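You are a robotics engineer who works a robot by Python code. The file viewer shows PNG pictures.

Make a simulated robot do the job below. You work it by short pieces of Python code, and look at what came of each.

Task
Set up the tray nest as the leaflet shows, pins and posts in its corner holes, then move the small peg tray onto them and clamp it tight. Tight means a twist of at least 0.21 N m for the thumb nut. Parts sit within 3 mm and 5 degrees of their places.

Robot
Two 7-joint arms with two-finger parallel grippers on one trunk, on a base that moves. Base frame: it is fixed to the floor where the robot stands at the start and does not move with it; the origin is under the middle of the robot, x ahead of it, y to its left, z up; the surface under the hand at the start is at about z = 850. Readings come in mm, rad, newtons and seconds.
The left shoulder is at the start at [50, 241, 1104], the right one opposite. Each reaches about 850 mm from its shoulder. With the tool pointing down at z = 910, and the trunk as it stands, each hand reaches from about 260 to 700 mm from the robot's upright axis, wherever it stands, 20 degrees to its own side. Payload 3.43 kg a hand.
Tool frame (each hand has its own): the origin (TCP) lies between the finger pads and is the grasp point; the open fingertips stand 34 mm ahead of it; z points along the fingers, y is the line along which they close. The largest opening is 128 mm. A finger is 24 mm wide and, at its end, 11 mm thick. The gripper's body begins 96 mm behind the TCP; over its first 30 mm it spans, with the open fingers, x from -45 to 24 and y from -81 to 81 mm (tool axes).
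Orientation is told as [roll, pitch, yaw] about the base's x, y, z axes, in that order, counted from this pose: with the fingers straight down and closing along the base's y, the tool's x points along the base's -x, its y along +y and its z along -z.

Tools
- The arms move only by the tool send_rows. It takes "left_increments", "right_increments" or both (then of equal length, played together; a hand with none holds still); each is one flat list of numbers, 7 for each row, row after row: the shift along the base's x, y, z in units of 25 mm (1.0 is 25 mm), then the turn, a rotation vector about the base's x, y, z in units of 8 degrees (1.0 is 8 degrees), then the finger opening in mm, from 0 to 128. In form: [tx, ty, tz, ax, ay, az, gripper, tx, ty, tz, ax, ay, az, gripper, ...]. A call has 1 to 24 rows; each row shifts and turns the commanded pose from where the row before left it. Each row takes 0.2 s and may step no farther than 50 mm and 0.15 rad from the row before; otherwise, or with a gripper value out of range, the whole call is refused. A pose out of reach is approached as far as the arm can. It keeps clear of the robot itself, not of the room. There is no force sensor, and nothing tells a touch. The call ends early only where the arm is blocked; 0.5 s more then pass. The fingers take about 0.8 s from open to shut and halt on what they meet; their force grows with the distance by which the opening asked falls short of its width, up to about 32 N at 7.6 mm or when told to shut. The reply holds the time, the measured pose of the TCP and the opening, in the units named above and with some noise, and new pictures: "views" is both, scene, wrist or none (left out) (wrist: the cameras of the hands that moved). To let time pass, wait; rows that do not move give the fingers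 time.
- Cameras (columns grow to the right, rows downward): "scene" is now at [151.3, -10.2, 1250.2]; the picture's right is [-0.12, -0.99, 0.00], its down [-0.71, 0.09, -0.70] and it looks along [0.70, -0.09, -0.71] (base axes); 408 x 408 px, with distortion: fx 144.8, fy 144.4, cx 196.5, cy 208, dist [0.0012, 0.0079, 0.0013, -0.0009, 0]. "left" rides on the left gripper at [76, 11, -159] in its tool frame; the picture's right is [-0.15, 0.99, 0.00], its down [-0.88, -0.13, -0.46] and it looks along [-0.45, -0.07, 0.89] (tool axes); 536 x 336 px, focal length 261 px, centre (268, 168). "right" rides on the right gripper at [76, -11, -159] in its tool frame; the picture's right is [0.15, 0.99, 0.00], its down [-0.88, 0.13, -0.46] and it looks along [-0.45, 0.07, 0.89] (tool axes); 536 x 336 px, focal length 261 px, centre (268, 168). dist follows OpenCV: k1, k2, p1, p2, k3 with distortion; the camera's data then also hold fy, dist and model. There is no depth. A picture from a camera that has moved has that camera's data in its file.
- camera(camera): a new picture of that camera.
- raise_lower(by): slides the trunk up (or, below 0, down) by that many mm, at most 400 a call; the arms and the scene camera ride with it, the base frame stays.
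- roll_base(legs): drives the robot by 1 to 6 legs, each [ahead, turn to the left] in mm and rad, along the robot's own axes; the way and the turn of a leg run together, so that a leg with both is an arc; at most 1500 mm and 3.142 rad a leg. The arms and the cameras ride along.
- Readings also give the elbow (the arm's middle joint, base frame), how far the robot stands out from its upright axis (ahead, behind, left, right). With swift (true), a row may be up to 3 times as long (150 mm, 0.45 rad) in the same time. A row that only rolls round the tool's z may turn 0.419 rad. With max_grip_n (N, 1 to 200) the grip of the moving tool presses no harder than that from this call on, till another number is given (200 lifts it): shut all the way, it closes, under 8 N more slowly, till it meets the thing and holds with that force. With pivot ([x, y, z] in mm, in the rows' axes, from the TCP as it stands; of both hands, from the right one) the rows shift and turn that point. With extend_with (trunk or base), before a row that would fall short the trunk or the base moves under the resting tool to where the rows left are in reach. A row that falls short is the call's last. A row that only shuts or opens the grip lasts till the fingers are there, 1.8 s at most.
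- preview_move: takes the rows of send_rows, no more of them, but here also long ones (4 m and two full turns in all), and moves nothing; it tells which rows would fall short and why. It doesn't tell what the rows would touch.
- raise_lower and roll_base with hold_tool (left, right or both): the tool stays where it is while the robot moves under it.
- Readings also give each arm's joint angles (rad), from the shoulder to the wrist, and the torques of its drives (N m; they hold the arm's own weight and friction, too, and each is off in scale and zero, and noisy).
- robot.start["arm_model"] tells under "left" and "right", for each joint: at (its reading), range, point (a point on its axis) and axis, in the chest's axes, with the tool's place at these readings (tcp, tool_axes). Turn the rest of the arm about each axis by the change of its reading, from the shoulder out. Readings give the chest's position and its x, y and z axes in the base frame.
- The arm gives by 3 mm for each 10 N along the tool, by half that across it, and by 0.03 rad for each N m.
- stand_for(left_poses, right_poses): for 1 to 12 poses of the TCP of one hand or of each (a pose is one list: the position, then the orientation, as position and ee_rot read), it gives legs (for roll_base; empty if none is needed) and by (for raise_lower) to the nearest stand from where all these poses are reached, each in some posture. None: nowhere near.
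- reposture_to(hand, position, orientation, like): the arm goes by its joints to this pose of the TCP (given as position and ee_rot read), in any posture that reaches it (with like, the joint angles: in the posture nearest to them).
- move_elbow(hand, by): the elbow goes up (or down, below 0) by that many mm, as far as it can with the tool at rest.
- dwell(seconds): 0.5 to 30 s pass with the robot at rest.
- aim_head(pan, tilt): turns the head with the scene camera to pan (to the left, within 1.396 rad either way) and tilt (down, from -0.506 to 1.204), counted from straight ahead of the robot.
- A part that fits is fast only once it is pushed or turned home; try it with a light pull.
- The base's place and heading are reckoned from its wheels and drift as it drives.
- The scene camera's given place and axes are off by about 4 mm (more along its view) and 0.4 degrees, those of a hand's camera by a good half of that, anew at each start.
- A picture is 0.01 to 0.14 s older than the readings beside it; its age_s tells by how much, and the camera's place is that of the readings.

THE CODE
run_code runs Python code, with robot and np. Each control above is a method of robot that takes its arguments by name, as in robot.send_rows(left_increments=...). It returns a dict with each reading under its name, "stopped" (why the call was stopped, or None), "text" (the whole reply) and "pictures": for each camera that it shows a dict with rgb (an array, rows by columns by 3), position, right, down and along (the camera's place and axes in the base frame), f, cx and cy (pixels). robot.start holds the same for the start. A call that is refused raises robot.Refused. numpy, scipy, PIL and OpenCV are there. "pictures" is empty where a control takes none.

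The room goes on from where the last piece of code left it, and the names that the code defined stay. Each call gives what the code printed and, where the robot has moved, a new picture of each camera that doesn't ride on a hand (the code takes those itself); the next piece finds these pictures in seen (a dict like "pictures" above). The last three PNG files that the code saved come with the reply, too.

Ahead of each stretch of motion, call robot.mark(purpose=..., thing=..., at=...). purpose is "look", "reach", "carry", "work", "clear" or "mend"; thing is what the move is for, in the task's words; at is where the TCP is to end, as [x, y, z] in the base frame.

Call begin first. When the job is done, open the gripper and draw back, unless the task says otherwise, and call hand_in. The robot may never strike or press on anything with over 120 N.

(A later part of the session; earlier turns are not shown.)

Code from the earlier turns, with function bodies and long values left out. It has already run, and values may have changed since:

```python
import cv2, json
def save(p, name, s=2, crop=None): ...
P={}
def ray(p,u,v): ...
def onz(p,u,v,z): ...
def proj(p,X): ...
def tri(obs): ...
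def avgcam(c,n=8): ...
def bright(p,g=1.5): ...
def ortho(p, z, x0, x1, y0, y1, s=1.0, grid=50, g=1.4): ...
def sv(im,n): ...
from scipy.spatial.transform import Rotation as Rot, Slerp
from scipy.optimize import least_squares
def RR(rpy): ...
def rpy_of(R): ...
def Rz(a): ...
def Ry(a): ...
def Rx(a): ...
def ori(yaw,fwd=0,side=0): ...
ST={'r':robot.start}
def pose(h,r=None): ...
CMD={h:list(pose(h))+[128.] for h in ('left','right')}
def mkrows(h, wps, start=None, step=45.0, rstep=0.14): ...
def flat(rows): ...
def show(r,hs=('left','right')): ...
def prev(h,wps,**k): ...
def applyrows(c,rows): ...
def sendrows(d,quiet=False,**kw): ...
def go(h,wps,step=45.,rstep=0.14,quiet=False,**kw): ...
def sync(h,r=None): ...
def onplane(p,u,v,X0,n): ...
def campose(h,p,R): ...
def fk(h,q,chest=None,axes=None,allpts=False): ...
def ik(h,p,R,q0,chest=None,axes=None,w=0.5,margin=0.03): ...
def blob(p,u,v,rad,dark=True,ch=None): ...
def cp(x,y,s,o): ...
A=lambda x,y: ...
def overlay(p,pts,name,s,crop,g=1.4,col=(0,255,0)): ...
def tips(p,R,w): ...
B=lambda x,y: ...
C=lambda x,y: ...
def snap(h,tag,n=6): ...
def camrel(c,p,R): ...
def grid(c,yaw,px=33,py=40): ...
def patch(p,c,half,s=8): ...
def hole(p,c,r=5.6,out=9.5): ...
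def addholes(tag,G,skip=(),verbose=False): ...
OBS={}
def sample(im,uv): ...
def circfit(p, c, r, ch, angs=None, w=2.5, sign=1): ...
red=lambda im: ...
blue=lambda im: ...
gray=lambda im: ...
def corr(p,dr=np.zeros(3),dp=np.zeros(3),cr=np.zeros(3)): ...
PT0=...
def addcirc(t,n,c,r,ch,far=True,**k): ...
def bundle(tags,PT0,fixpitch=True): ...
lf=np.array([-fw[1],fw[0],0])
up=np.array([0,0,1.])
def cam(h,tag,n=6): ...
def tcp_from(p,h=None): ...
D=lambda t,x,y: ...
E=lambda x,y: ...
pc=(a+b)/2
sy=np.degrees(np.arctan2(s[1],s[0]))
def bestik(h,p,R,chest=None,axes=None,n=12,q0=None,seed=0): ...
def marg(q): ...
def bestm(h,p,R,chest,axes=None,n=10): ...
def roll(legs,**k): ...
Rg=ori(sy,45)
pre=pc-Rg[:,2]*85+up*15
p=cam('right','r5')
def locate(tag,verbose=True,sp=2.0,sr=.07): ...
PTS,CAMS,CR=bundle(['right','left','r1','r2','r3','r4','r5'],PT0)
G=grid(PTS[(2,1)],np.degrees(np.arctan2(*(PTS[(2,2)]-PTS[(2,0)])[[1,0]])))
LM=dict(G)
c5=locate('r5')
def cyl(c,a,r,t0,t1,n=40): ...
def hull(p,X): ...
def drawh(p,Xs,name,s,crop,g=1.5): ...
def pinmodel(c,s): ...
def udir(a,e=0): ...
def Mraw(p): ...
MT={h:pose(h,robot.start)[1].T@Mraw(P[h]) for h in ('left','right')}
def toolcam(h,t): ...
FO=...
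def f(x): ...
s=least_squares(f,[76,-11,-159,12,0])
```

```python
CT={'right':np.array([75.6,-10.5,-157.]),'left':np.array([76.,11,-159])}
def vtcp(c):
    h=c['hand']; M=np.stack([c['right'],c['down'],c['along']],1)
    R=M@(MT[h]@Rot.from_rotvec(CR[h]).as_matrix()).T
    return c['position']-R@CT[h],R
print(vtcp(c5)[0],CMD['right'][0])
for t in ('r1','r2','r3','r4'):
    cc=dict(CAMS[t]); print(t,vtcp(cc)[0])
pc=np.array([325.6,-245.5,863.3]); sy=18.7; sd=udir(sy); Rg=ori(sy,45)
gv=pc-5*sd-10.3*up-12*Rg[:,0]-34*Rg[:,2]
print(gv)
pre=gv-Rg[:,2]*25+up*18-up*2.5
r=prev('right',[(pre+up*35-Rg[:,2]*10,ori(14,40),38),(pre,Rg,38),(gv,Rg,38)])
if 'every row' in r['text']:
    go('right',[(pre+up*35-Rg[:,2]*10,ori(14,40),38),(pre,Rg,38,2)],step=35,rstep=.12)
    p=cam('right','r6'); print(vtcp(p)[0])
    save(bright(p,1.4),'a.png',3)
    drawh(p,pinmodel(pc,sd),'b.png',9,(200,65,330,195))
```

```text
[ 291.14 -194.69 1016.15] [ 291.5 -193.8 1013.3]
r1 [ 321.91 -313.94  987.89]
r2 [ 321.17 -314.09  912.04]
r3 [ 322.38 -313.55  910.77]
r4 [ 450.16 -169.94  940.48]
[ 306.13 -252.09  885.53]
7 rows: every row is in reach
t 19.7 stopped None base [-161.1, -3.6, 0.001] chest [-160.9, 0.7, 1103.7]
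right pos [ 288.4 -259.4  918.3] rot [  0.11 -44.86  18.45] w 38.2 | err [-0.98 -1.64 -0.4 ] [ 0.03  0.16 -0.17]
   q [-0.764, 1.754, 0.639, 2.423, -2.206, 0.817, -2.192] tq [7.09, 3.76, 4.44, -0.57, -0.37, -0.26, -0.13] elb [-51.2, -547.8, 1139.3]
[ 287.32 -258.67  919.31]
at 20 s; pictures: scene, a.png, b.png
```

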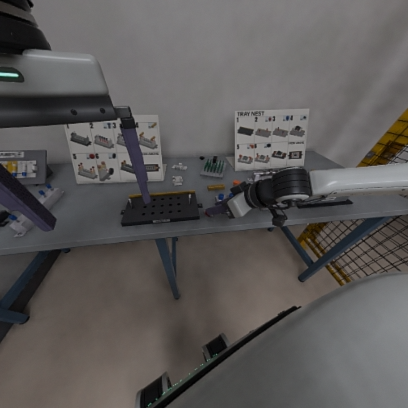

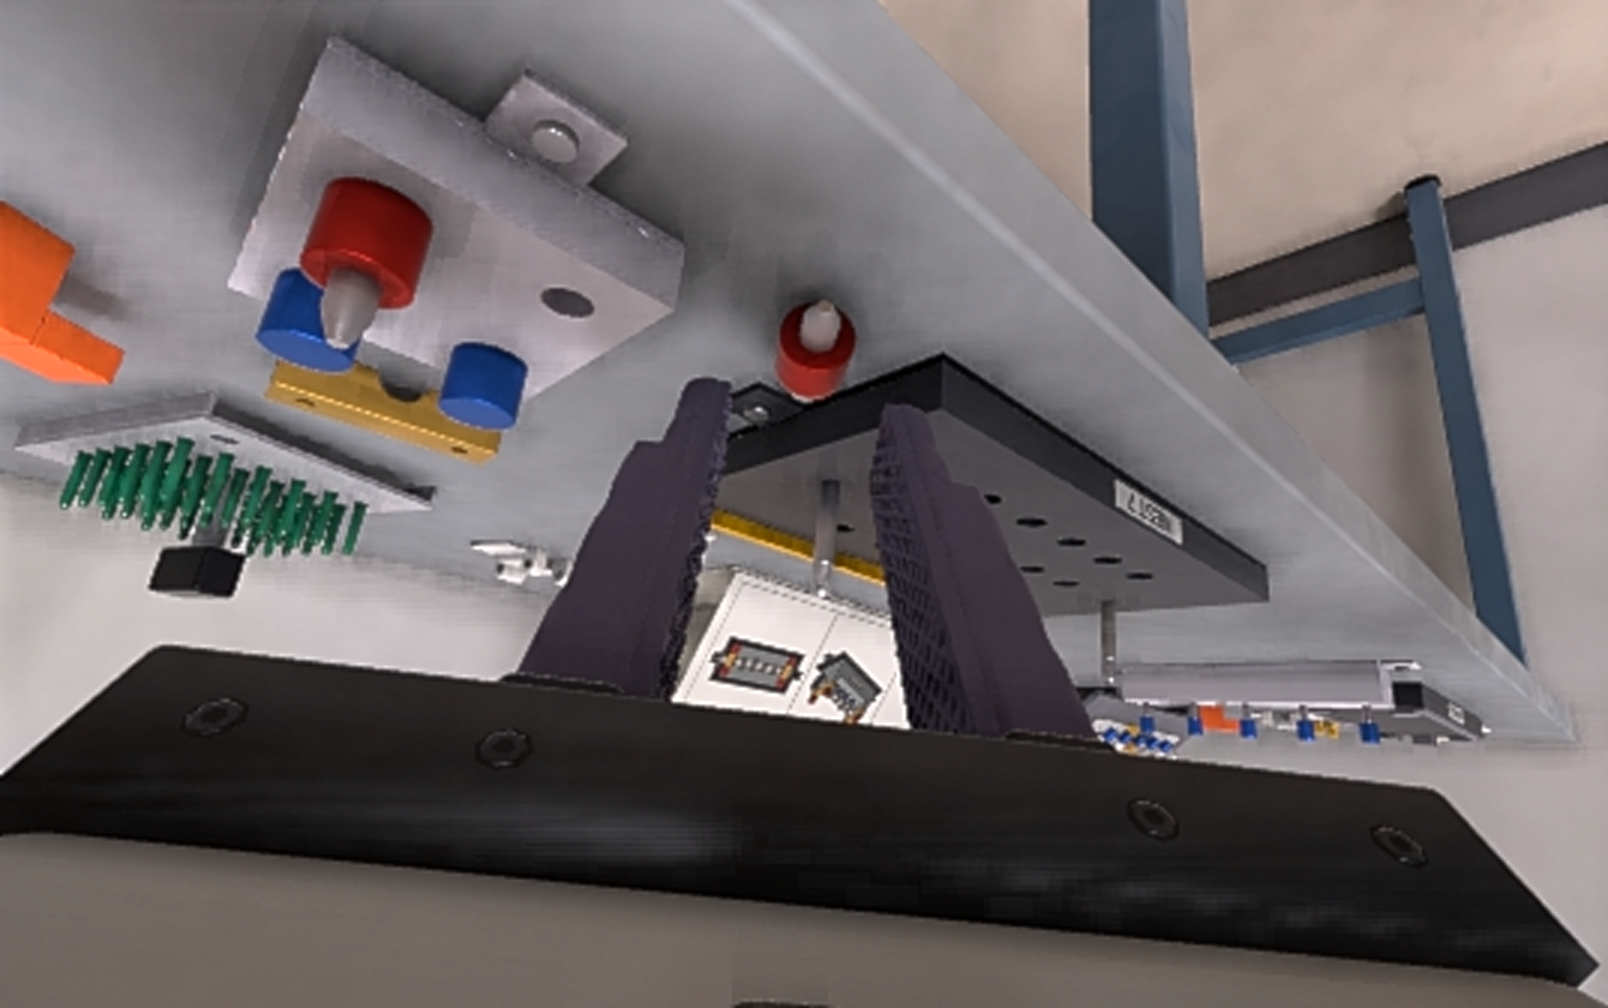

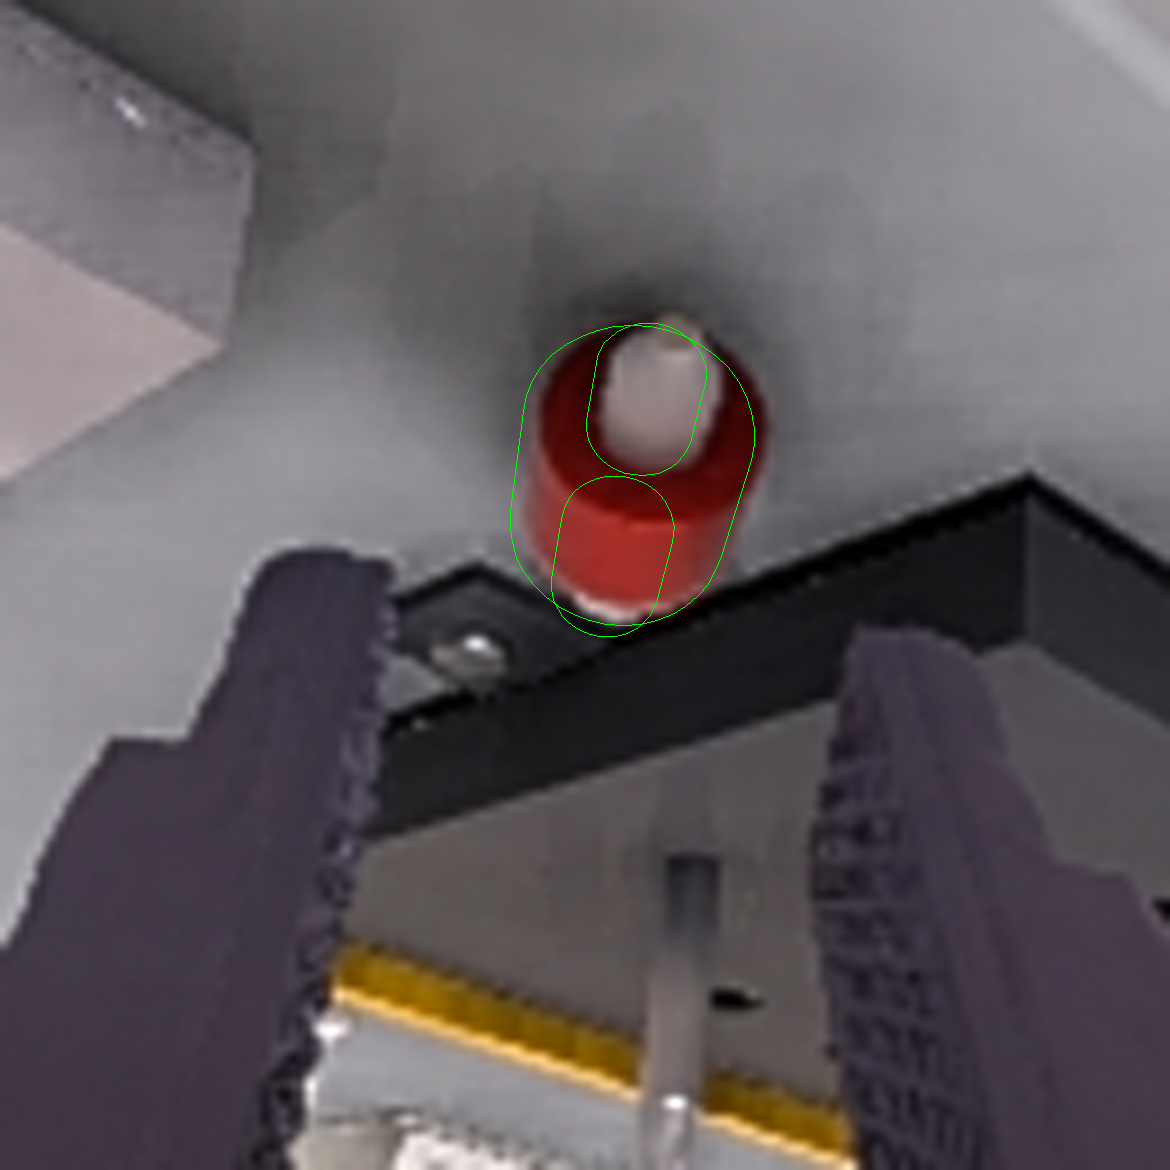

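```python
ls=np.array([-sd[1],sd[0],0])
d=(gv-1.0*sd+1.5*ls-0.3*up)-vtcp(p)[0]
c0=CMD['right'][0].copy(); print(d,c0+d)
go('right',[(c0+d+up*10-sd*4,Rg,34,2),(c0+d,Rg,34,2)])
p=cam('right','r7'); print(vtcp(p)[0]); overlay(p,[],'a.png',9,(200,65,330,195),1.8)
```

```text
[ 17.38   7.68 -34.08] [ 306.77 -250.08  884.63]
t 20.8 stopped None base [-161.1, -3.6, 0.001] chest [-160.8, 0.8, 1103.7]
right pos [ 305.1 -250.8  884.6] rot [  0.11 -44.86  18.45] w 34.2 | err [-1.67 -0.72 -0.03] [ 0.03  0.16 -0.17]
   q [-0.916, 1.88, 0.635, 2.354, -2.4, 0.721, -1.998] tq [7.77, 2.92, 4.5, -0.24, -0.5, -0.26, -0.12] elb [-15.6, -531.3, 1156.3]
[ 303.66 -252.3   886.77]
at 21 s; pictures: scene, a.png
```

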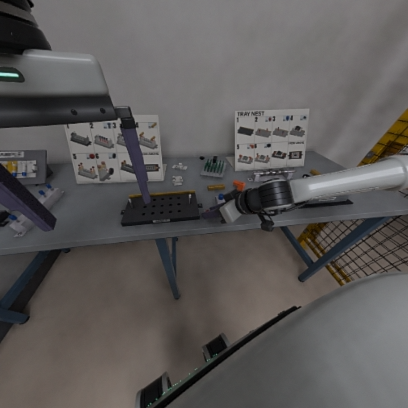

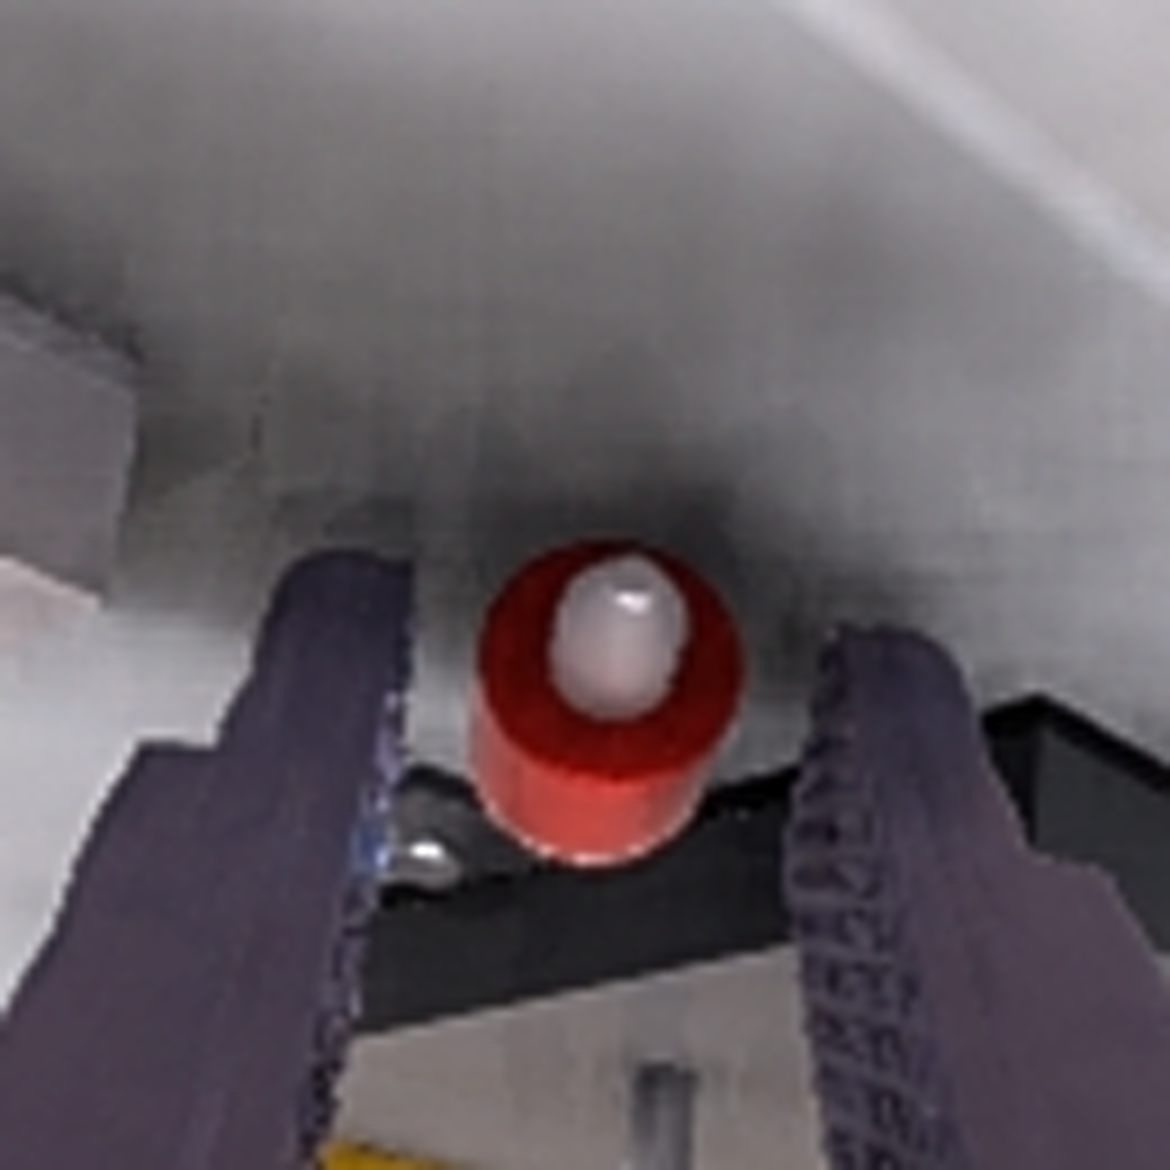

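```python
def tview(tag):
    h=P[tag]['hand']; c=toolcam(h,CT[h]); c['rgb']=P[tag]['rgb']; c['hand']=h; return c
def pinm(c,s): return [cyl(c,s,10.9,-9,9),cyl(c,s,5.8,9,23),cyl(c,s,5,-9,-19)]
st=Rg.T@sd; ct=np.array([7.55,0,23.9])+9*st
c1=CMD['right'][0]+sd*1.0
go('right',[(c1,Rg,26),(c1,Rg,0),(c1,Rg,0)],quiet=True); print(ST['r']['right_width'])
snap('right','r8')
go('right',[(c1+up*30,Rg,0,4)])
snap('right','r9')
ims=[drawh(tview(t),pinm(ct,st),None,9,(232,110,304,180),1.8) for t in ('r7','r8','r9')]
sv(np.hstack(ims),'a.png')
```

```text
20.8
t 23.4 stopped None base [-161.1, -3.6, 0.001] chest [-160.9, 0.7, 1103.7]
right pos [ 307.3 -250.8  915.8] rot [  0.11 -44.81  18.45] w 20.8 | err [-0.41 -1.04  1.17] [ 0.01  0.21 -0.17]
   q [-0.794, 1.871, 0.632, 2.365, -2.238, 0.756, -2.096] tq [8.32, 3.46, 4.85, -0.71, -0.55, -0.25, -0.11] elb [-24.7, -533.4, 1164.0]
at 23 s; pictures: scene, a.png
```

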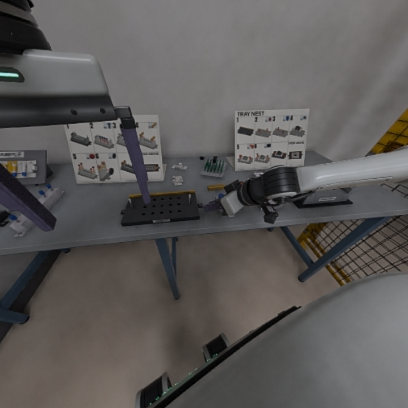

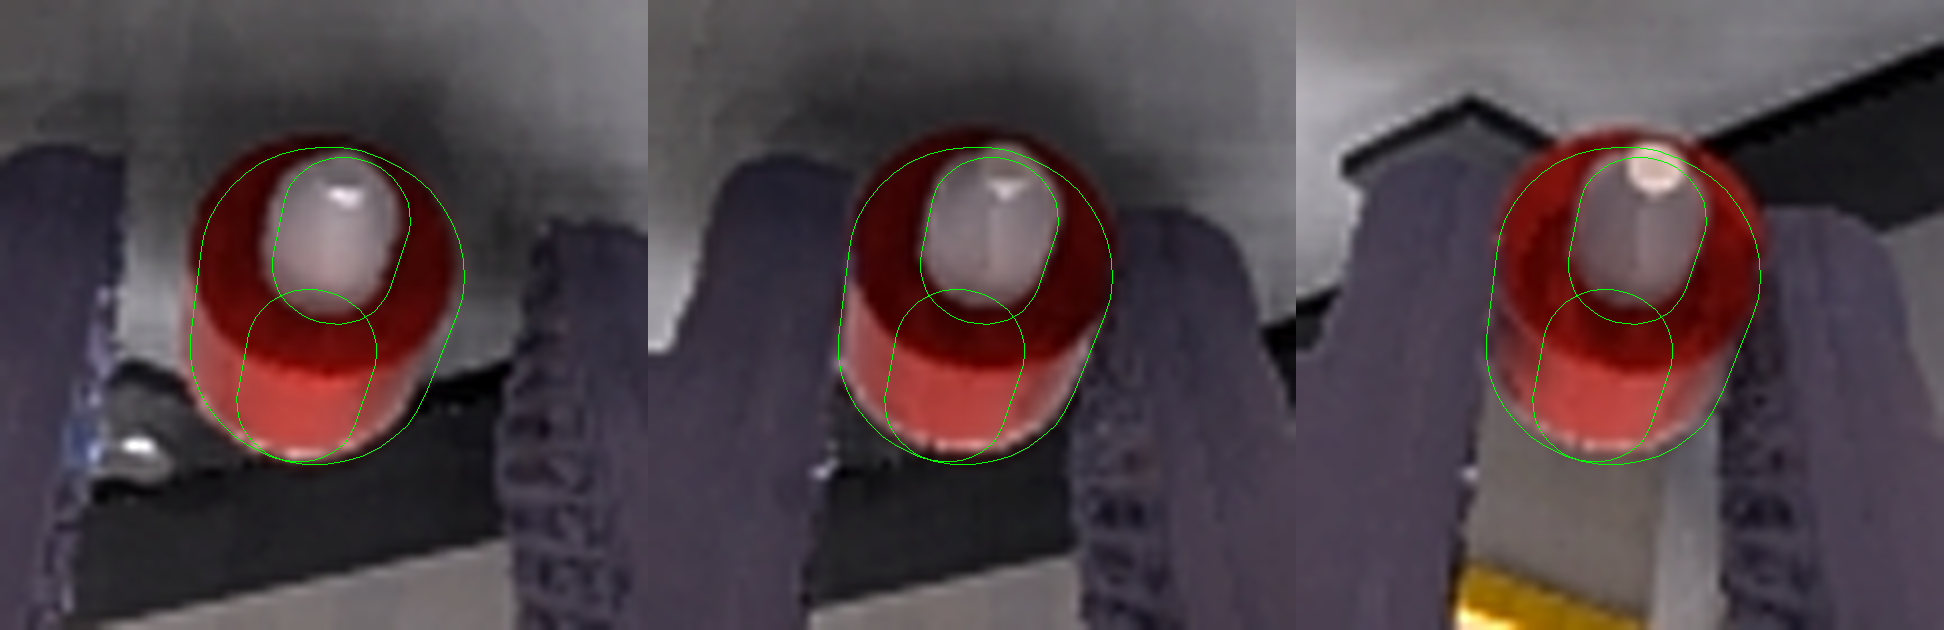

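```python
ct=ct+np.array([1.3,0.2,0.3])
Ri=ori(-108.6,-45.1)
print('axis',Ri@st)
H=G[(0,0)]
hov=H+up*(9+14+22)-Ri@ct-up*1.5
print(hov)
c0=CMD['right'][0]
wps=[(c0+up*45,ori(14,40),0),((345,-190,1005),ori(-45,0),0),(hov+up*35,ori(-100,-39),0),(hov,Ri,0,2)]
rows,e=mkrows('right',wps,step=30,rstep=.13); print(len(rows))
print(robot.preview_move(right_increments=flat(rows[:24]))['text'])
prev('right',wps+[(hov-up*36,Ri,0)],step=500,rstep=3)
```

```text
axis [ 0.  0. -1.]
[410.85 -42.4  936.18]
23
right hand would fall short: row 14, 15, 16, 18, 20 (row 14: joint 1, 2 at its end (1 is at the shoulder); short by 8.0 mm and 0.052 rad; another posture of the arm reaches the last pose; with extend_with the robot looks for a place from which the rows are in reach)
6 rows: right hand would fall short: row 3, 4, 5, 6 (row 3: joint 1, 2 at its end (1 is at the shoulder); short by 133.0 mm and 0.925 rad; another posture of the arm reaches the last pose; with extend_with the robot looks for a place from which the rows are in reach)
at 23 s; pictures: scene
```

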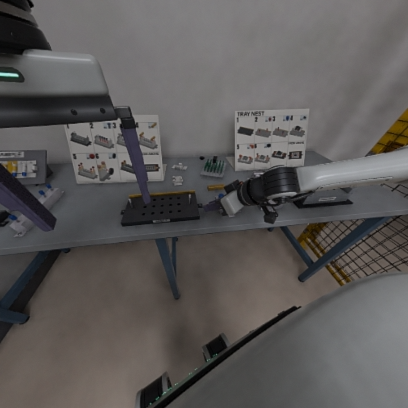

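```python
qn=np.array(ST['r']['right_joint angles'])
q1,_,_=ik('right',c0+up*60,Rg,qn); print(q1)
o=bestm('right',hov+up*45,Ri,ST['r']['chest position'],n=14)
for q in o[:6]: print(q,marg(q).round(2),fk('right',q,allpts=True)[2][3])
def jpath(h,qa,qb,n=11):
    for t in np.linspace(0,1,n):
        p,R,pts,ax=fk(h,qa+(qb-qa)*t,allpts=True)
        print(round(t,2),'tip',p+R[:,2]*34,'z',R[:,2],'elbow',pts[3],'wrist',pts[5])
qb,_,_=ik('right',hov+up*45,Ri,np.array([1.0,0.75,-0.9,1.6,-1.6,1.2,-0.5])); print(qb)
jpath('right',q1,qb)
```

```text
[-0.63  1.85  0.71  2.36 -1.95  0.85 -2.27]
[ 1.58  0.65 -1.45  1.51 -1.24  0.98 -0.47] 1.01 [ 147.69 -412.68 1108.98]
[ 1.65  0.66 -1.55  1.51 -1.17  0.93 -0.5 ] 1.01 [ 146.31 -413.57 1124.46]
[ 1.35  0.6  -1.1   1.51 -1.47  1.17 -0.42] 0.83 [ 151.63 -399.48 1055.23]
[ 1.11  0.43 -0.68  1.51 -1.76  1.45 -0.44] 0.56 [ 154.11 -356.73  990.49]
[ 1.05  0.34 -0.54  1.51 -1.87  1.56 -0.46] 0.45 [ 154.01 -333.24  970.37]
[ 2.12  0.51 -2.29  1.51 -0.38  0.62 -0.94] 0.28 [ 132.61 -378.4  1238.72]
[ 1.24  0.53 -0.91  1.51 -1.6   1.29 -0.42]
0.0 tip [ 330.49 -242.05  950.58] z [ 0.67  0.23 -0.71] elbow [ -39.66 -534.41 1174.58] wrist [ 149.72 -303.25 1141.57]
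0.1 tip [ 348.29 -309.09  958.49] z [ 0.7   0.15 -0.69] elbow [ -70.56 -545.32 1147.63] wrist [ 158.23 -350.28 1145.79]
0.2 tip [ 356.56 -356.5   953.94] z [ 0.71  0.13 -0.69] elbow [ -89.19 -550.23 1111.81] wrist [ 164.47 -391.39 1140.44]
0.3 tip [ 363.48 -379.01  939.19] z [ 0.7   0.16 -0.69] elbow [ -93.29 -548.94 1071.67] wrist [ 173.57 -421.68 1126.3 ]
0.4 tip [ 374.3  -374.64  920.25] z [ 0.68  0.23 -0.69] elbow [ -82.23 -541.42 1032.28] wrist [ 189.71 -437.27 1107.07]
0.5 tip [ 390.07 -344.73  904.39] z [ 0.65  0.34 -0.68] elbow [ -57.06 -527.81  998.64] wrist [ 214.69 -435.72 1088.42]
0.6 tip [ 407.97 -293.62  897.4 ] z [ 0.6   0.45 -0.66] elbow [ -20.42 -508.41  975.12] wrist [ 247.26 -416.28 1076.37]
0.7 tip [ 423.08 -227.85  901.71] z [ 0.52  0.56 -0.64] elbow [  23.77 -483.68  965.01] wrist [ 283.37 -379.95 1075.63]
0.8 tip [ 430.78 -155.17  915.97] z [ 0.42  0.64 -0.64] elbow [  70.75 -454.21  970.09] wrist [ 317.36 -329.32 1088.33]
0.9 tip [428.85 -83.43 936.06] z [ 0.32  0.68 -0.66] elbow [ 115.48 -420.71  990.51] wrist [ 343.5  -268.17 1113.52]
1.0 tip [418.53 -19.58 957.18] z [ 0.23  0.67 -0.71] elbow [ 153.18 -383.96 1024.77] wrist [ 357.62 -200.95 1147.69]
at 23 s; pictures: none, as the robot has not moved
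```

```python
pa=c0+up*105+np.array([5,-10,0])
q1,_,_=ik('right',pa,Rg,qn); print(q1)
pb=hov+up*95
qb,_,_=ik('right',pb,Ri,np.array([1.4,0.65,-1.15,1.5,-1.4,1.15,-0.45])); print(qb)
jpath('right',q1,qb,6)
r=prev('right',[(pa,Rg,0)])
if 'every row' in r['text']:
    go('right',[(pa,Rg,0)],step=28)
    def repost(h,p,R,like):
        r=robot.reposture_to(hand=h,position=[float(x) for x in p],orientation=[float(x) for x in rpy_of(R)],like=[float(x) for x in like]); ST['r']=r
        CMD[h][0]=np.array(p,float); CMD[h][1]=R; show(r,(h,)); return r
    repost('right',pb,Ri,qb)
    p=cam('right','r10'); save(bright(p,1.4),'a.png',3)
    sv(np.hstack([drawh(tview(t),pinm(ct,st),None,9,(232,110,304,180),1.8) for t in ('r9','r10')]),'b.png')
```

```text
[-0.56  1.84  0.79  2.29 -1.75  0.94 -2.41]
[ 1.49  0.59 -1.14  1.47 -1.38  1.21 -0.4 ]
0.0 tip [ 335.49 -252.05  995.58] z [ 0.67  0.23 -0.71] elbow [ -47.66 -535.43 1177.85] wrist [ 154.71 -313.26 1186.57]
0.2 tip [ 355.25 -351.04  995.33] z [ 0.7   0.2  -0.68] elbow [ -90.31 -550.22 1114.64] wrist [ 165.49 -406.11 1179.34]
0.4 tip [ 377.27 -352.61  966.48] z [ 0.68  0.36 -0.64] elbow [ -73.02 -542.26 1040.62] wrist [ 194.89 -449.33 1140.5 ]
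0.6 tip [ 411.72 -262.71  955.2 ] z [ 0.57  0.58 -0.59] elbow [  -2.84 -511.82  997.85] wrist [ 258.83 -419.23 1113.39]
0.8 tip [ 428.1  -130.38  977.2 ] z [ 0.38  0.72 -0.58] elbow [  87.86 -461.85 1014.12] wrist [ 326.63 -324.7  1134.82]
1.0 tip [ 418.53  -19.58 1007.18] z [ 0.23  0.67 -0.71] elbow [ 156.97 -397.38 1090.22] wrist [ 357.62 -200.95 1197.69]
3 rows: every row is in reach
t 24.7 stopped None base [-161.1, -3.6, 0.001] chest [-160.9, 0.7, 1103.7]
right pos [ 311.8 -259.6 1020.4] rot [  0.11 -44.81  18.45] w 20.8 | err [-0.91  0.16  0.77] [ 0.01  0.21 -0.17]
   q [-0.475, 1.864, 0.7, 2.295, -1.733, 0.913, -2.403] tq [7.87, 4.6, 4.95, -2.33, -0.41, -0.45, -0.11] elb [-51.1, -533.4, 1190.0]
Traceback (most recent call last):
  File "code34", line 13, in <module>
    repost('right',pb,Ri,qb)
    ~~~~~~^^^^^^^^^^^^^^^^^^
  File "code34", line 11, in repost
    r=robot.reposture_to(hand=h,position=[float(x) for x in p],orientation=[float(x) for x in rpy_of(R)],like=[float(x) for x in like]); ST['r']=r
Refused: it found no way there; nothing moved
at 25 s; pictures: scene
```

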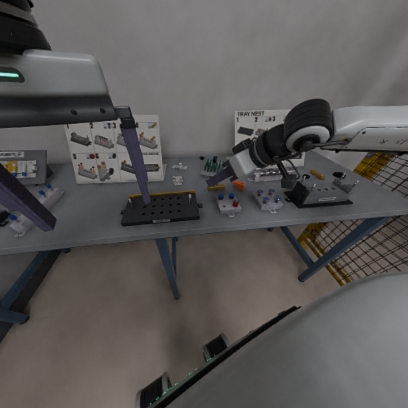

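```python
qa=np.array(ST['r']['right_joint angles'])
def rate(h,qa,qb):
    ps=np.array([fk(h,qa+(qb-qa)*t)[0] for t in np.linspace(0,1,21)])
    a,b=ps[0],ps[-1]; t=np.clip((ps-a)@(b-a)/((b-a)@(b-a)),0,1)
    return np.linalg.norm(ps-a-np.outer(t,b-a),axis=1).max(), min(a[2],b[2])-ps[:,2].min()
cands=[]
for l in ([1.1,.4,-.6,1.5,-1.8,1.5,-.45],[1.4,.65,-1.15,1.5,-1.4,1.15,-.45],[1.7,.65,-1.5,1.5,-1.1,1,-.5],[1.9,.6,-1.9,1.5,-.8,.8,-.7],[2.1,.5,-2.3,1.5,-.4,.7,-.9]):
    q,_,_=ik('right',pb,Ri,np.array(l)); cands.append(q); print(q,np.round(rate('right',qa,q)),fk('right',q,allpts=True)[2][3])
```

```text
[ 1.19  0.37 -0.6   1.47 -1.77  1.57 -0.4 ] [151.  56.] [ 168.18 -340.37 1010.43]
[ 1.49  0.59 -1.14  1.47 -1.38  1.21 -0.4 ] [116.  41.] [ 156.97 -397.38 1090.22]
[ 1.73  0.64 -1.51  1.47 -1.13  1.01 -0.47] [96. 37.] [ 146.66 -408.96 1146.46]
[ 1.99  0.61 -1.9   1.47 -0.8   0.84 -0.62] [76. 37.] [ 134.42 -402.28 1204.63]
[ 2.2   0.51 -2.25  1.47 -0.39  0.72 -0.88] [64. 39.] [ 121.78 -377.69 1257.26]
at 25 s; pictures: none, as the robot has not moved
```

```python
done=False
for i in (2,3,4):
    try:
        repost('right',pb,Ri,cands[i]); done=True; break
    except robot.Refused as ex: print(i,ex)
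if done:
    p=cam('right','r10'); save(bright(p,1.4),'a.png',3)
    sv(np.hstack([drawh(tview(t),pinm(ct,st),None,9,(232,110,304,180),1.8) for t in ('r9','r10')]),'b.png')
```

```text
2 it found no way there; nothing moved
3 it found no way there; nothing moved
4 it found no way there; nothing moved
at 25 s; pictures: scene
```

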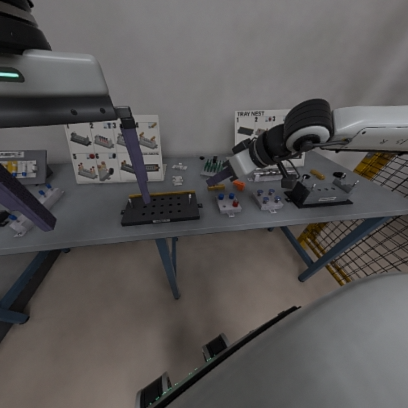

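```python
done=False
for dz in (45,80):
    for l in (cands[2],cands[3]):
        pb2=pb+up*dz
        q,_,_=ik('right',pb2,Ri,l); print(dz,q,np.round(rate('right',qa,q)))
        try:
            repost('right',pb2,Ri,q); done=True; break
        except robot.Refused as ex: print(ex)
    if done: break
if done:
    p=cam('right','r10'); save(bright(p,1.4),'a.png',3)
    sv(np.hstack([drawh(tview(t),pinm(ct,st),None,9,(232,110,304,180),1.8) for t in ('r9','r10')]),'b.png')
```

```text
45 [ 1.8   0.61 -1.48  1.41 -1.09  1.1  -0.46] [100.  22.]
it found no way there; nothing moved
45 [ 2.05  0.59 -1.87  1.41 -0.76  0.93 -0.61] [80. 25.]
it found no way there; nothing moved
80 [ 1.86  0.58 -1.46  1.35 -1.06  1.16 -0.45] [106.  12.]
it found no way there; nothing moved
80 [ 2.1   0.56 -1.85  1.35 -0.74  1.   -0.6 ] [85. 19.]
it found no way there; nothing moved
at 25 s; pictures: scene
```

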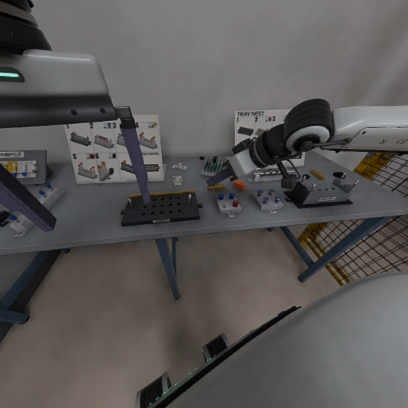

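```python
def pv(h,wps,step=45,rstep=.14):
    rows,e=mkrows(h,wps,step=step,rstep=rstep)
    if len(rows)>24:
        rows,e=mkrows(h,wps,step=step*2,rstep=rstep*2)
    return robot.preview_move(**{h+'_increments':flat(rows)})['text'][:170]
for hk in ((0,0),(4,2)):
  for yaw in (-80,-108.6,-135,-160):
    R2=ori(yaw,-45.1); hv=G[hk]+up*45-R2@ct
    for via in ((345,-260,1010),(330,-420,1000)):
        print(hk,yaw,via,pv('right',[(via,ori((18+yaw)/2,0),0),(hv+up*30,R2,0),(hv-up*36,R2,0)]))
```

```text
(0, 0) -80 (345, -260, 1010) right hand would fall short: row 13, 14, 15, 16, 17, 18, 20 (row 13: joint 1, 2 at its end (1 is at the shoulder); short by 24.0 mm and 0.105 rad; another posture of the 
(0, 0) -80 (330, -420, 1000) right hand would fall short: row 15, 16, 17, 18, 19, 20 (row 15: joint 1, 2 at its end (1 is at the shoulder); short by 19.0 mm and 0.052 rad; another posture of the arm 
(0, 0) -108.6 (345, -260, 1010) right hand would fall short: row 21, 22 (row 21: joint 1, 2 at its end (1 is at the shoulder); short by 22.0 mm and 0.0 rad; another posture of the arm reaches the last p
(0, 0) -108.6 (330, -420, 1000) right hand would fall short: row 21, 22 (row 21: joint 1, 2 at its end (1 is at the shoulder); short by 22.0 mm and 0.0 rad; another posture of the arm reaches the last p
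(0, 0) -135 (345, -260, 1010) right hand would fall short: row 24 (row 24: joint 1, 2 at its end (1 is at the shoulder); short by 20.0 mm and 0.0 rad; another posture of the arm reaches the last pose;
(0, 0) -135 (330, -420, 1000) right hand would fall short: row 24 (row 24: joint 1, 2 at its end (1 is at the shoulder); short by 18.0 mm and 0.0 rad; another posture of the arm reaches the last pose;
(0, 0) -160 (345, -260, 1010) right hand would fall short: row 14, 15 (row 14: joint 1, 2 at its end (1 is at the shoulder); short by 26.0 mm and 0.175 rad; another posture of the arm reaches the last
(0, 0) -160 (330, -420, 1000) right hand would fall short: row 14, 15 (row 14: joint 1, 2 at its end (1 is at the shoulder); short by 28.0 mm and 0.122 rad; another posture of the arm reaches the last
(4, 2) -80 (345, -260, 1010) right hand would fall short: row 14, 15, 16, 17, 18, 20 (row 14: joint 1, 2 at its end (1 is at the shoulder); short by 14.0 mm and 0.105 rad; another posture of the arm 
(4, 2) -80 (330, -420, 1000) right hand would fall short: row 15, 16, 17, 18, 20 (row 15: joint 1, 2 at its end (1 is at the shoulder); short by 17.0 mm and 0.07 rad; another posture of the arm reach
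(4, 2) -108.6 (345, -260, 1010) every row is in reach
(4, 2) -108.6 (330, -420, 1000) every row is in reach
(4, 2) -135 (345, -260, 1010) every row is in reach
(4, 2) -135 (330, -420, 1000) every row is in reach
(4, 2) -160 (345, -260, 1010) every row is in reach
(4, 2) -160 (330, -420, 1000) every row is in reach
at 25 s; pictures: scene
```

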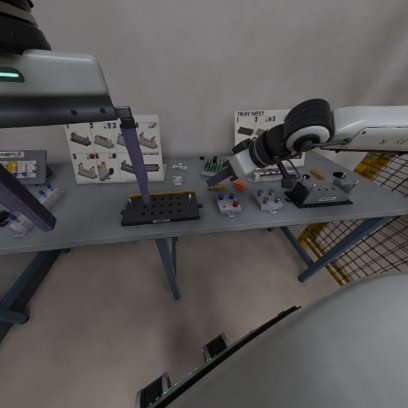

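```python
H=G[(4,2)]
for yaw in (-92,-96,-100,-104):
    R2=ori(yaw,-45.1); hv=H+up*(9+14+24)-R2@ct-up*1.5
    wps=[((350,-270,1015),ori((18+yaw)/2-8,0),0),(hv+up*32,R2,0),(hv,R2,0,2)]
    t=pv('right',wps+[(hv-up*42,R2,0)]); print(yaw,t)
    if 'every row' in t: break
if 'every row' in t:
    Ri=R2
    robot.mark(purpose="carry",thing="first red pin to the far-right corner hole",at=(hv-up*38).tolist())
    go('right',wps,step=30,rstep=.12)
    p=cam('right','r10'); save(bright(p,1.4),'a.png',3)
    sv(np.hstack([drawh(tview(t),pinm(ct,st),None,9,(232,110,304,180),1.8) for t in ('r9','r10')]),'b.png')
```

```text
-92 right hand would fall short: row 18, 19, 21, 22 (row 18: joint 1, 2 at its end (1 is at the shoulder); short by 9.0 mm and 0.07 rad; another posture of the arm reaches th
-96 right hand would fall short: row 21, 22 (row 21: joint 1, 2 at its end (1 is at the shoulder); short by 16.0 mm and 0.0 rad; another posture of the arm reaches the last p
-100 right hand would fall short: row 22 (row 22: joint 1, 2 at its end (1 is at the shoulder); short by 22.0 mm and 0.0 rad; another posture of the arm reaches the last pose;
-104 every row is in reach
t 30.2 stopped None base [-161.1, -3.6, 0.001] chest [-160.0, 0.2, 1106.4]
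right pos [ 446.  -193.4  937.8] rot [  -0.23   45.03 -104.39] w 20.8 | err [-0.26  0.19 -0.38] [-0.02  0.17 -0.23]
   q [-1.176, 2.452, 0.817, 1.192, -0.257, 0.96, -1.407] tq [15.17, 1.26, 4.84, -3.13, 0.78, -0.18, -0.08] elb [125.7, -427.1, 1191.6]
at 30 s; pictures: scene, a.png, b.png
```

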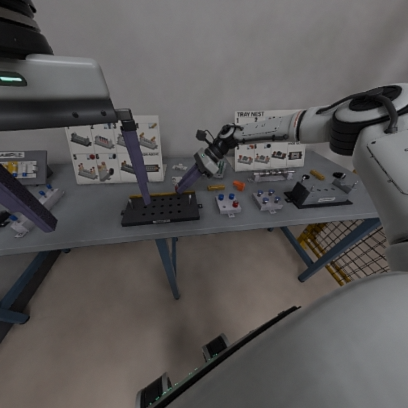

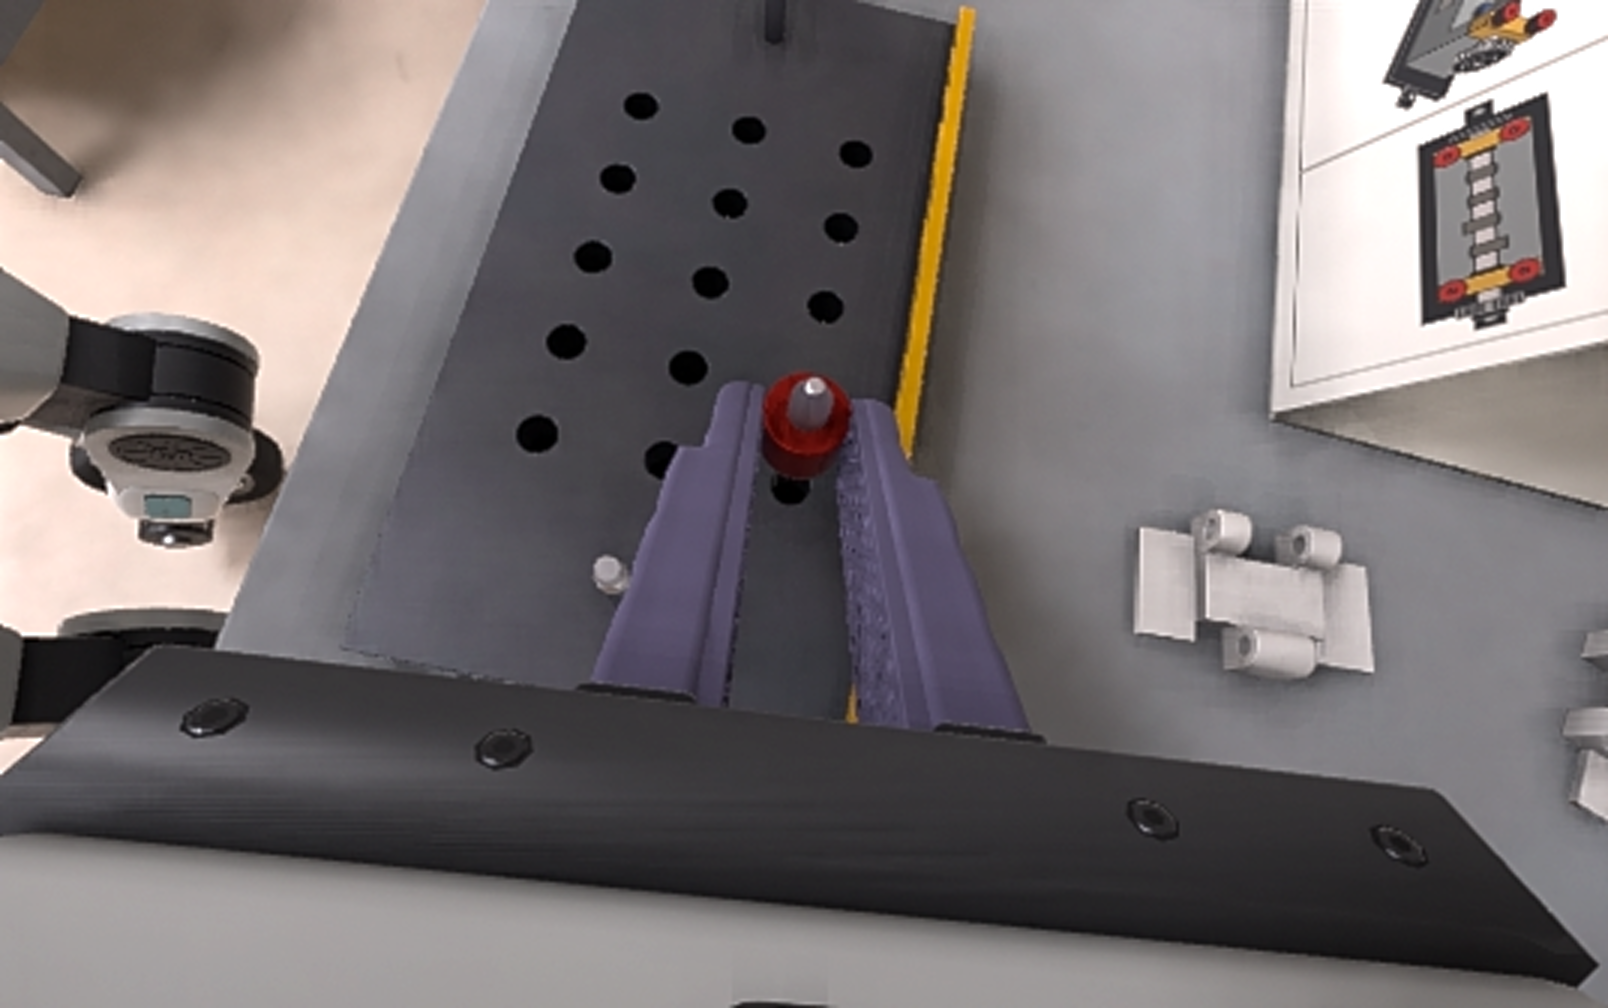

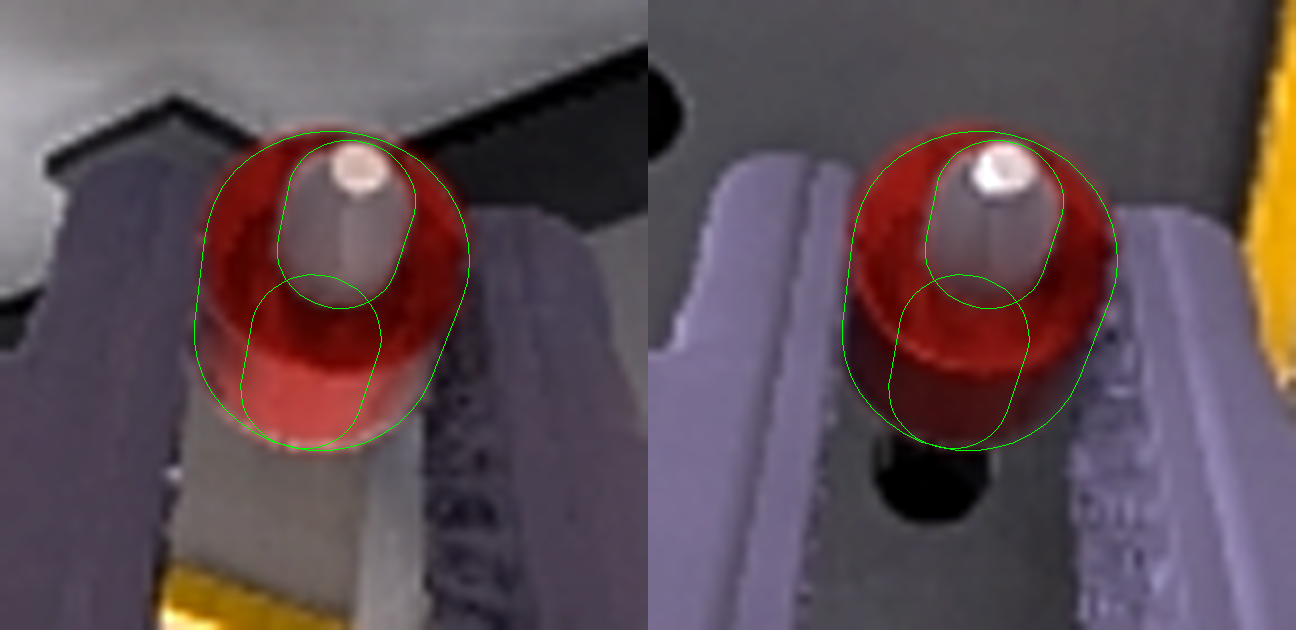

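```python
ct=ct+np.array([0.2,-0.05,0.1])
def locate2(tag,skip=()):
    c=corr(P[tag],cr=CR[P[tag]['hand']])
    OBS[tag]={}; addholes(tag,G,skip)
    return locate(tag,sp=3)
c=locate2('r10',skip=[(4,2),(4,1)])
tp,Rt=vtcp(c); print(tp,CMD['right'][0],'axis',Rt@st)
end=tp+Rt@(ct+st*23); print('shank end',end,'hole',H,'d',H-end)
STUD_R=G[(2,1)]-lf*111.5; STUD_L=G[(2,1)]+lf*111.5
print('stud in tool',Rt.T@(STUD_R+up*43-tp))
overlay(c,list(G.values())+[STUD_R+up*43,end],'a.png',6,(160,20,330,220),1.8)
```

```text
locate r10 12 [ 1.48 -0.08 -0.03  0.01 -0.03  0.  ] rms 0.31
[ 446.02 -194.42  940.55] [ 446.26 -193.59  938.18] axis [-0.  0. -1.]
shank end [ 451.86 -171.51  897.8 ] hole [ 452.12 -170.93  872.86] d [  0.26   0.58 -24.93]
stud in tool [-30.26 -43.31   4.77]
at 30 s; pictures: a.png
```

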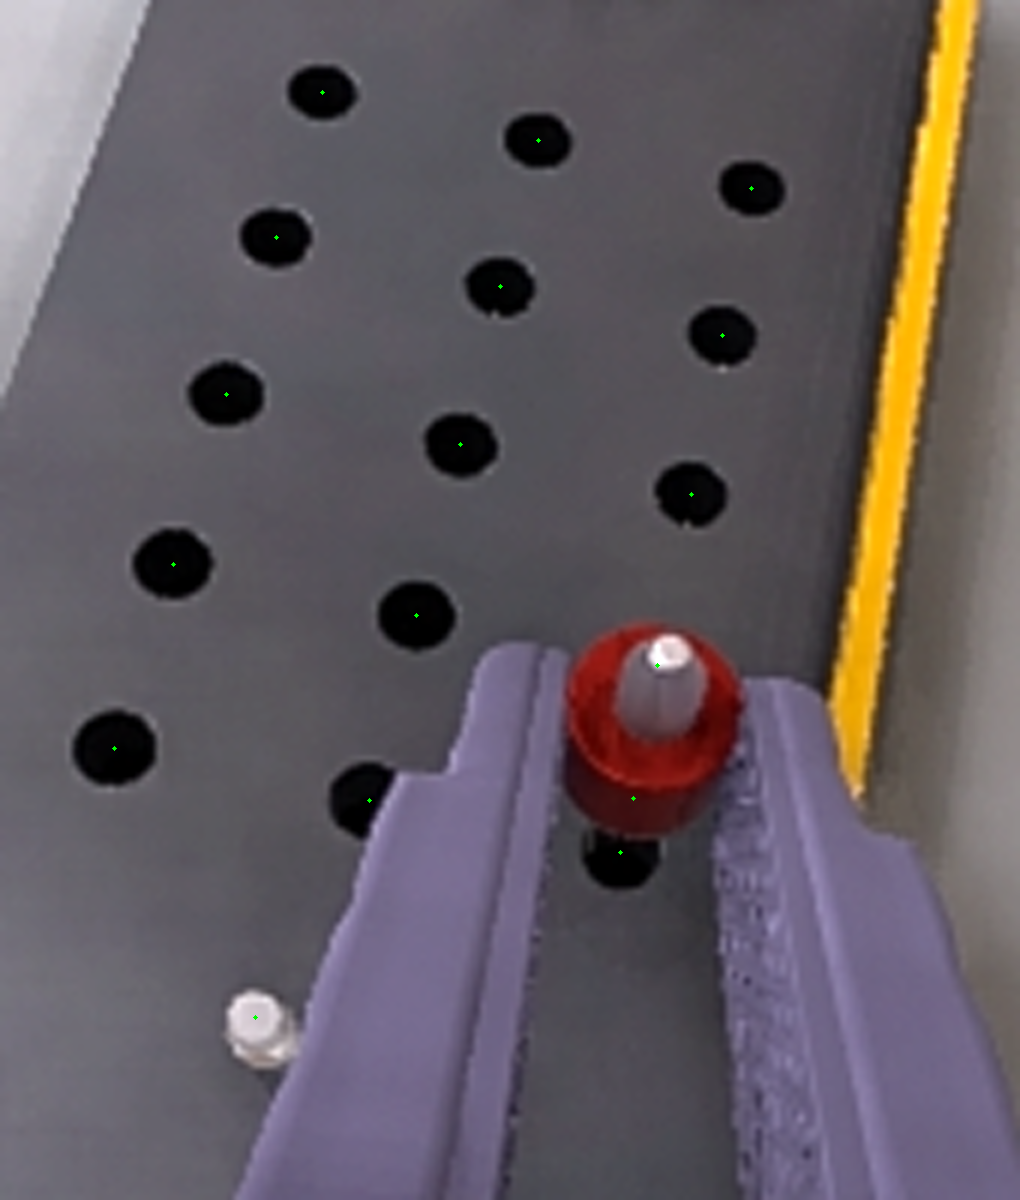

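```python
c0=CMD['right'][0].copy()
go('right',[(c0+np.array([0.26,0.58,-22]),Ri,0,3)])
snap('right','r11'); c=locate2('r11',skip=[(4,2),(4,1),(3,2)])
tp,Rt=vtcp(c); end=tp+Rt@(ct+st*23); print(tp,CMD['right'][0],'axis',Rt@st,'d',H-end)
sv(np.hstack([drawh(tview(t),pinm(ct,st),None,9,(232,110,304,180),1.8) for t in ('r10','r11')]),'b.png')
```

```text
t 31.3 stopped None base [-161.1, -3.6, 0.001] chest [-160.2, -0.8, 1101.5]
right pos [ 446.2 -194.6  916.4] rot [  -0.23   45.03 -104.22] w 20.8 | err [-0.32 -1.59  0.22] [-0.02  0.17 -0.06]
   q [-1.166, 2.499, 0.696, 1.178, -0.115, 0.93, -1.513] tq [14.7, 1.46, 4.68, -3.54, 0.8, -0.12, -0.12] elb [130.2, -414.5, 1190.6]
locate r11 12 [ 2.38  0.52  0.42  0.05 -0.01 -0.1 ] rms 0.56
[ 446.85 -195.    918.95] [ 446.52 -193.01  916.18] axis [-0.  0. -1.] d [-0.56  1.21 -3.31]
at 31 s; pictures: scene, b.png
```

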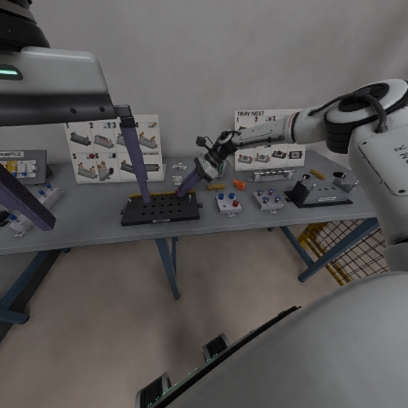

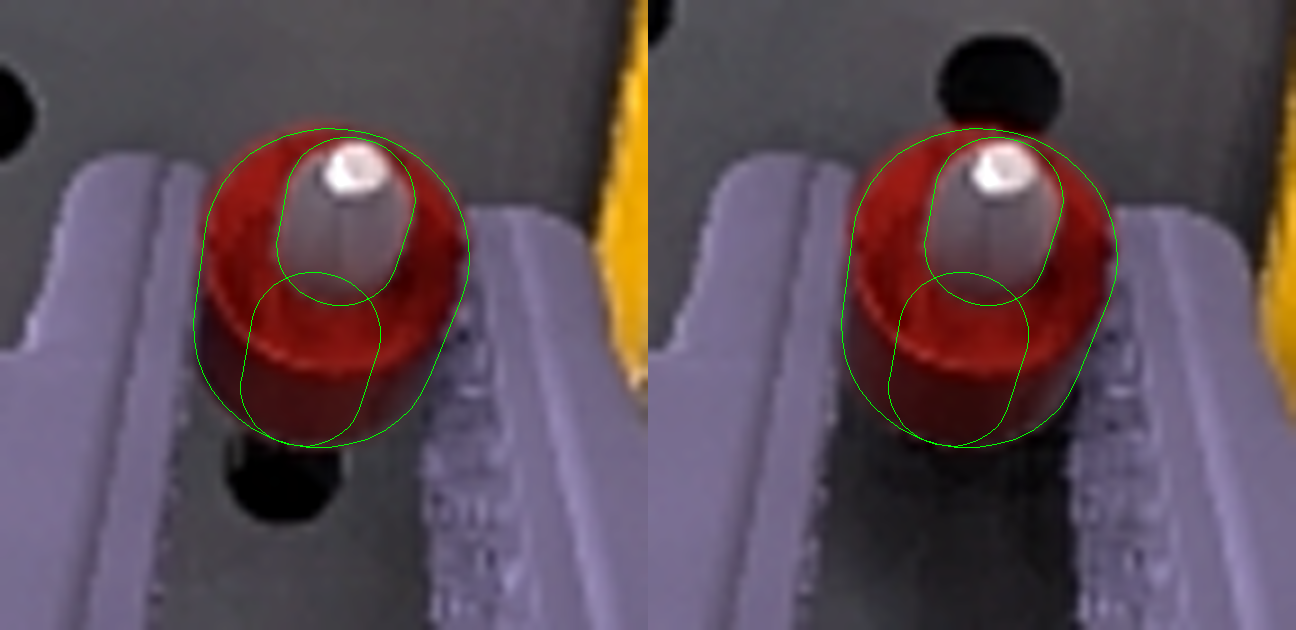

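```python
c0=CMD['right'][0].copy()+np.array([-0.5,1.1,0])
go('right',[(c0-up*1.5,Ri,0),(c0-up*9,Ri,0,3)])
snap('right','r12'); c=locate2('r12',skip=[(4,2),(4,1),(3,2)])
tp,Rt=vtcp(c); end=tp+Rt@(ct+st*23); print(tp,CMD['right'][0],'axis',Rt@st,'d',H-end)
sv(np.hstack([drawh(tview(t),pinm(ct,st),None,9,(232,110,304,180),1.8) for t in ('r11','r12')]),'b.png')
```

```text
t 32.3 stopped None base [-161.0, -3.6, 0.001] chest [-160.1, 0.7, 1104.6]
right pos [ 445.5 -194.   906.6] rot [   0.06   45.15 -104.16] w 20.8 | err [-0.52 -2.09 -0.58] [ 0.04 -0.05 -0.2 ]
   q [-1.162, 2.519, 0.642, 1.189, -0.047, 0.904, -1.567] tq [14.2, 2.03, 4.0, -3.01, 0.85, 0.42, -0.06] elb [135.5, -411.7, 1193.0]
locate r12 12 [ 1.93  0.38  1.07  0.05 -0.02 -0.08] rms 0.46
[ 446.26 -194.12  910.29] [ 446.02 -191.91  907.18] axis [ 0.  0. -1.] d [-0.14  0.24  5.29]
at 32 s; pictures: scene, b.png
```

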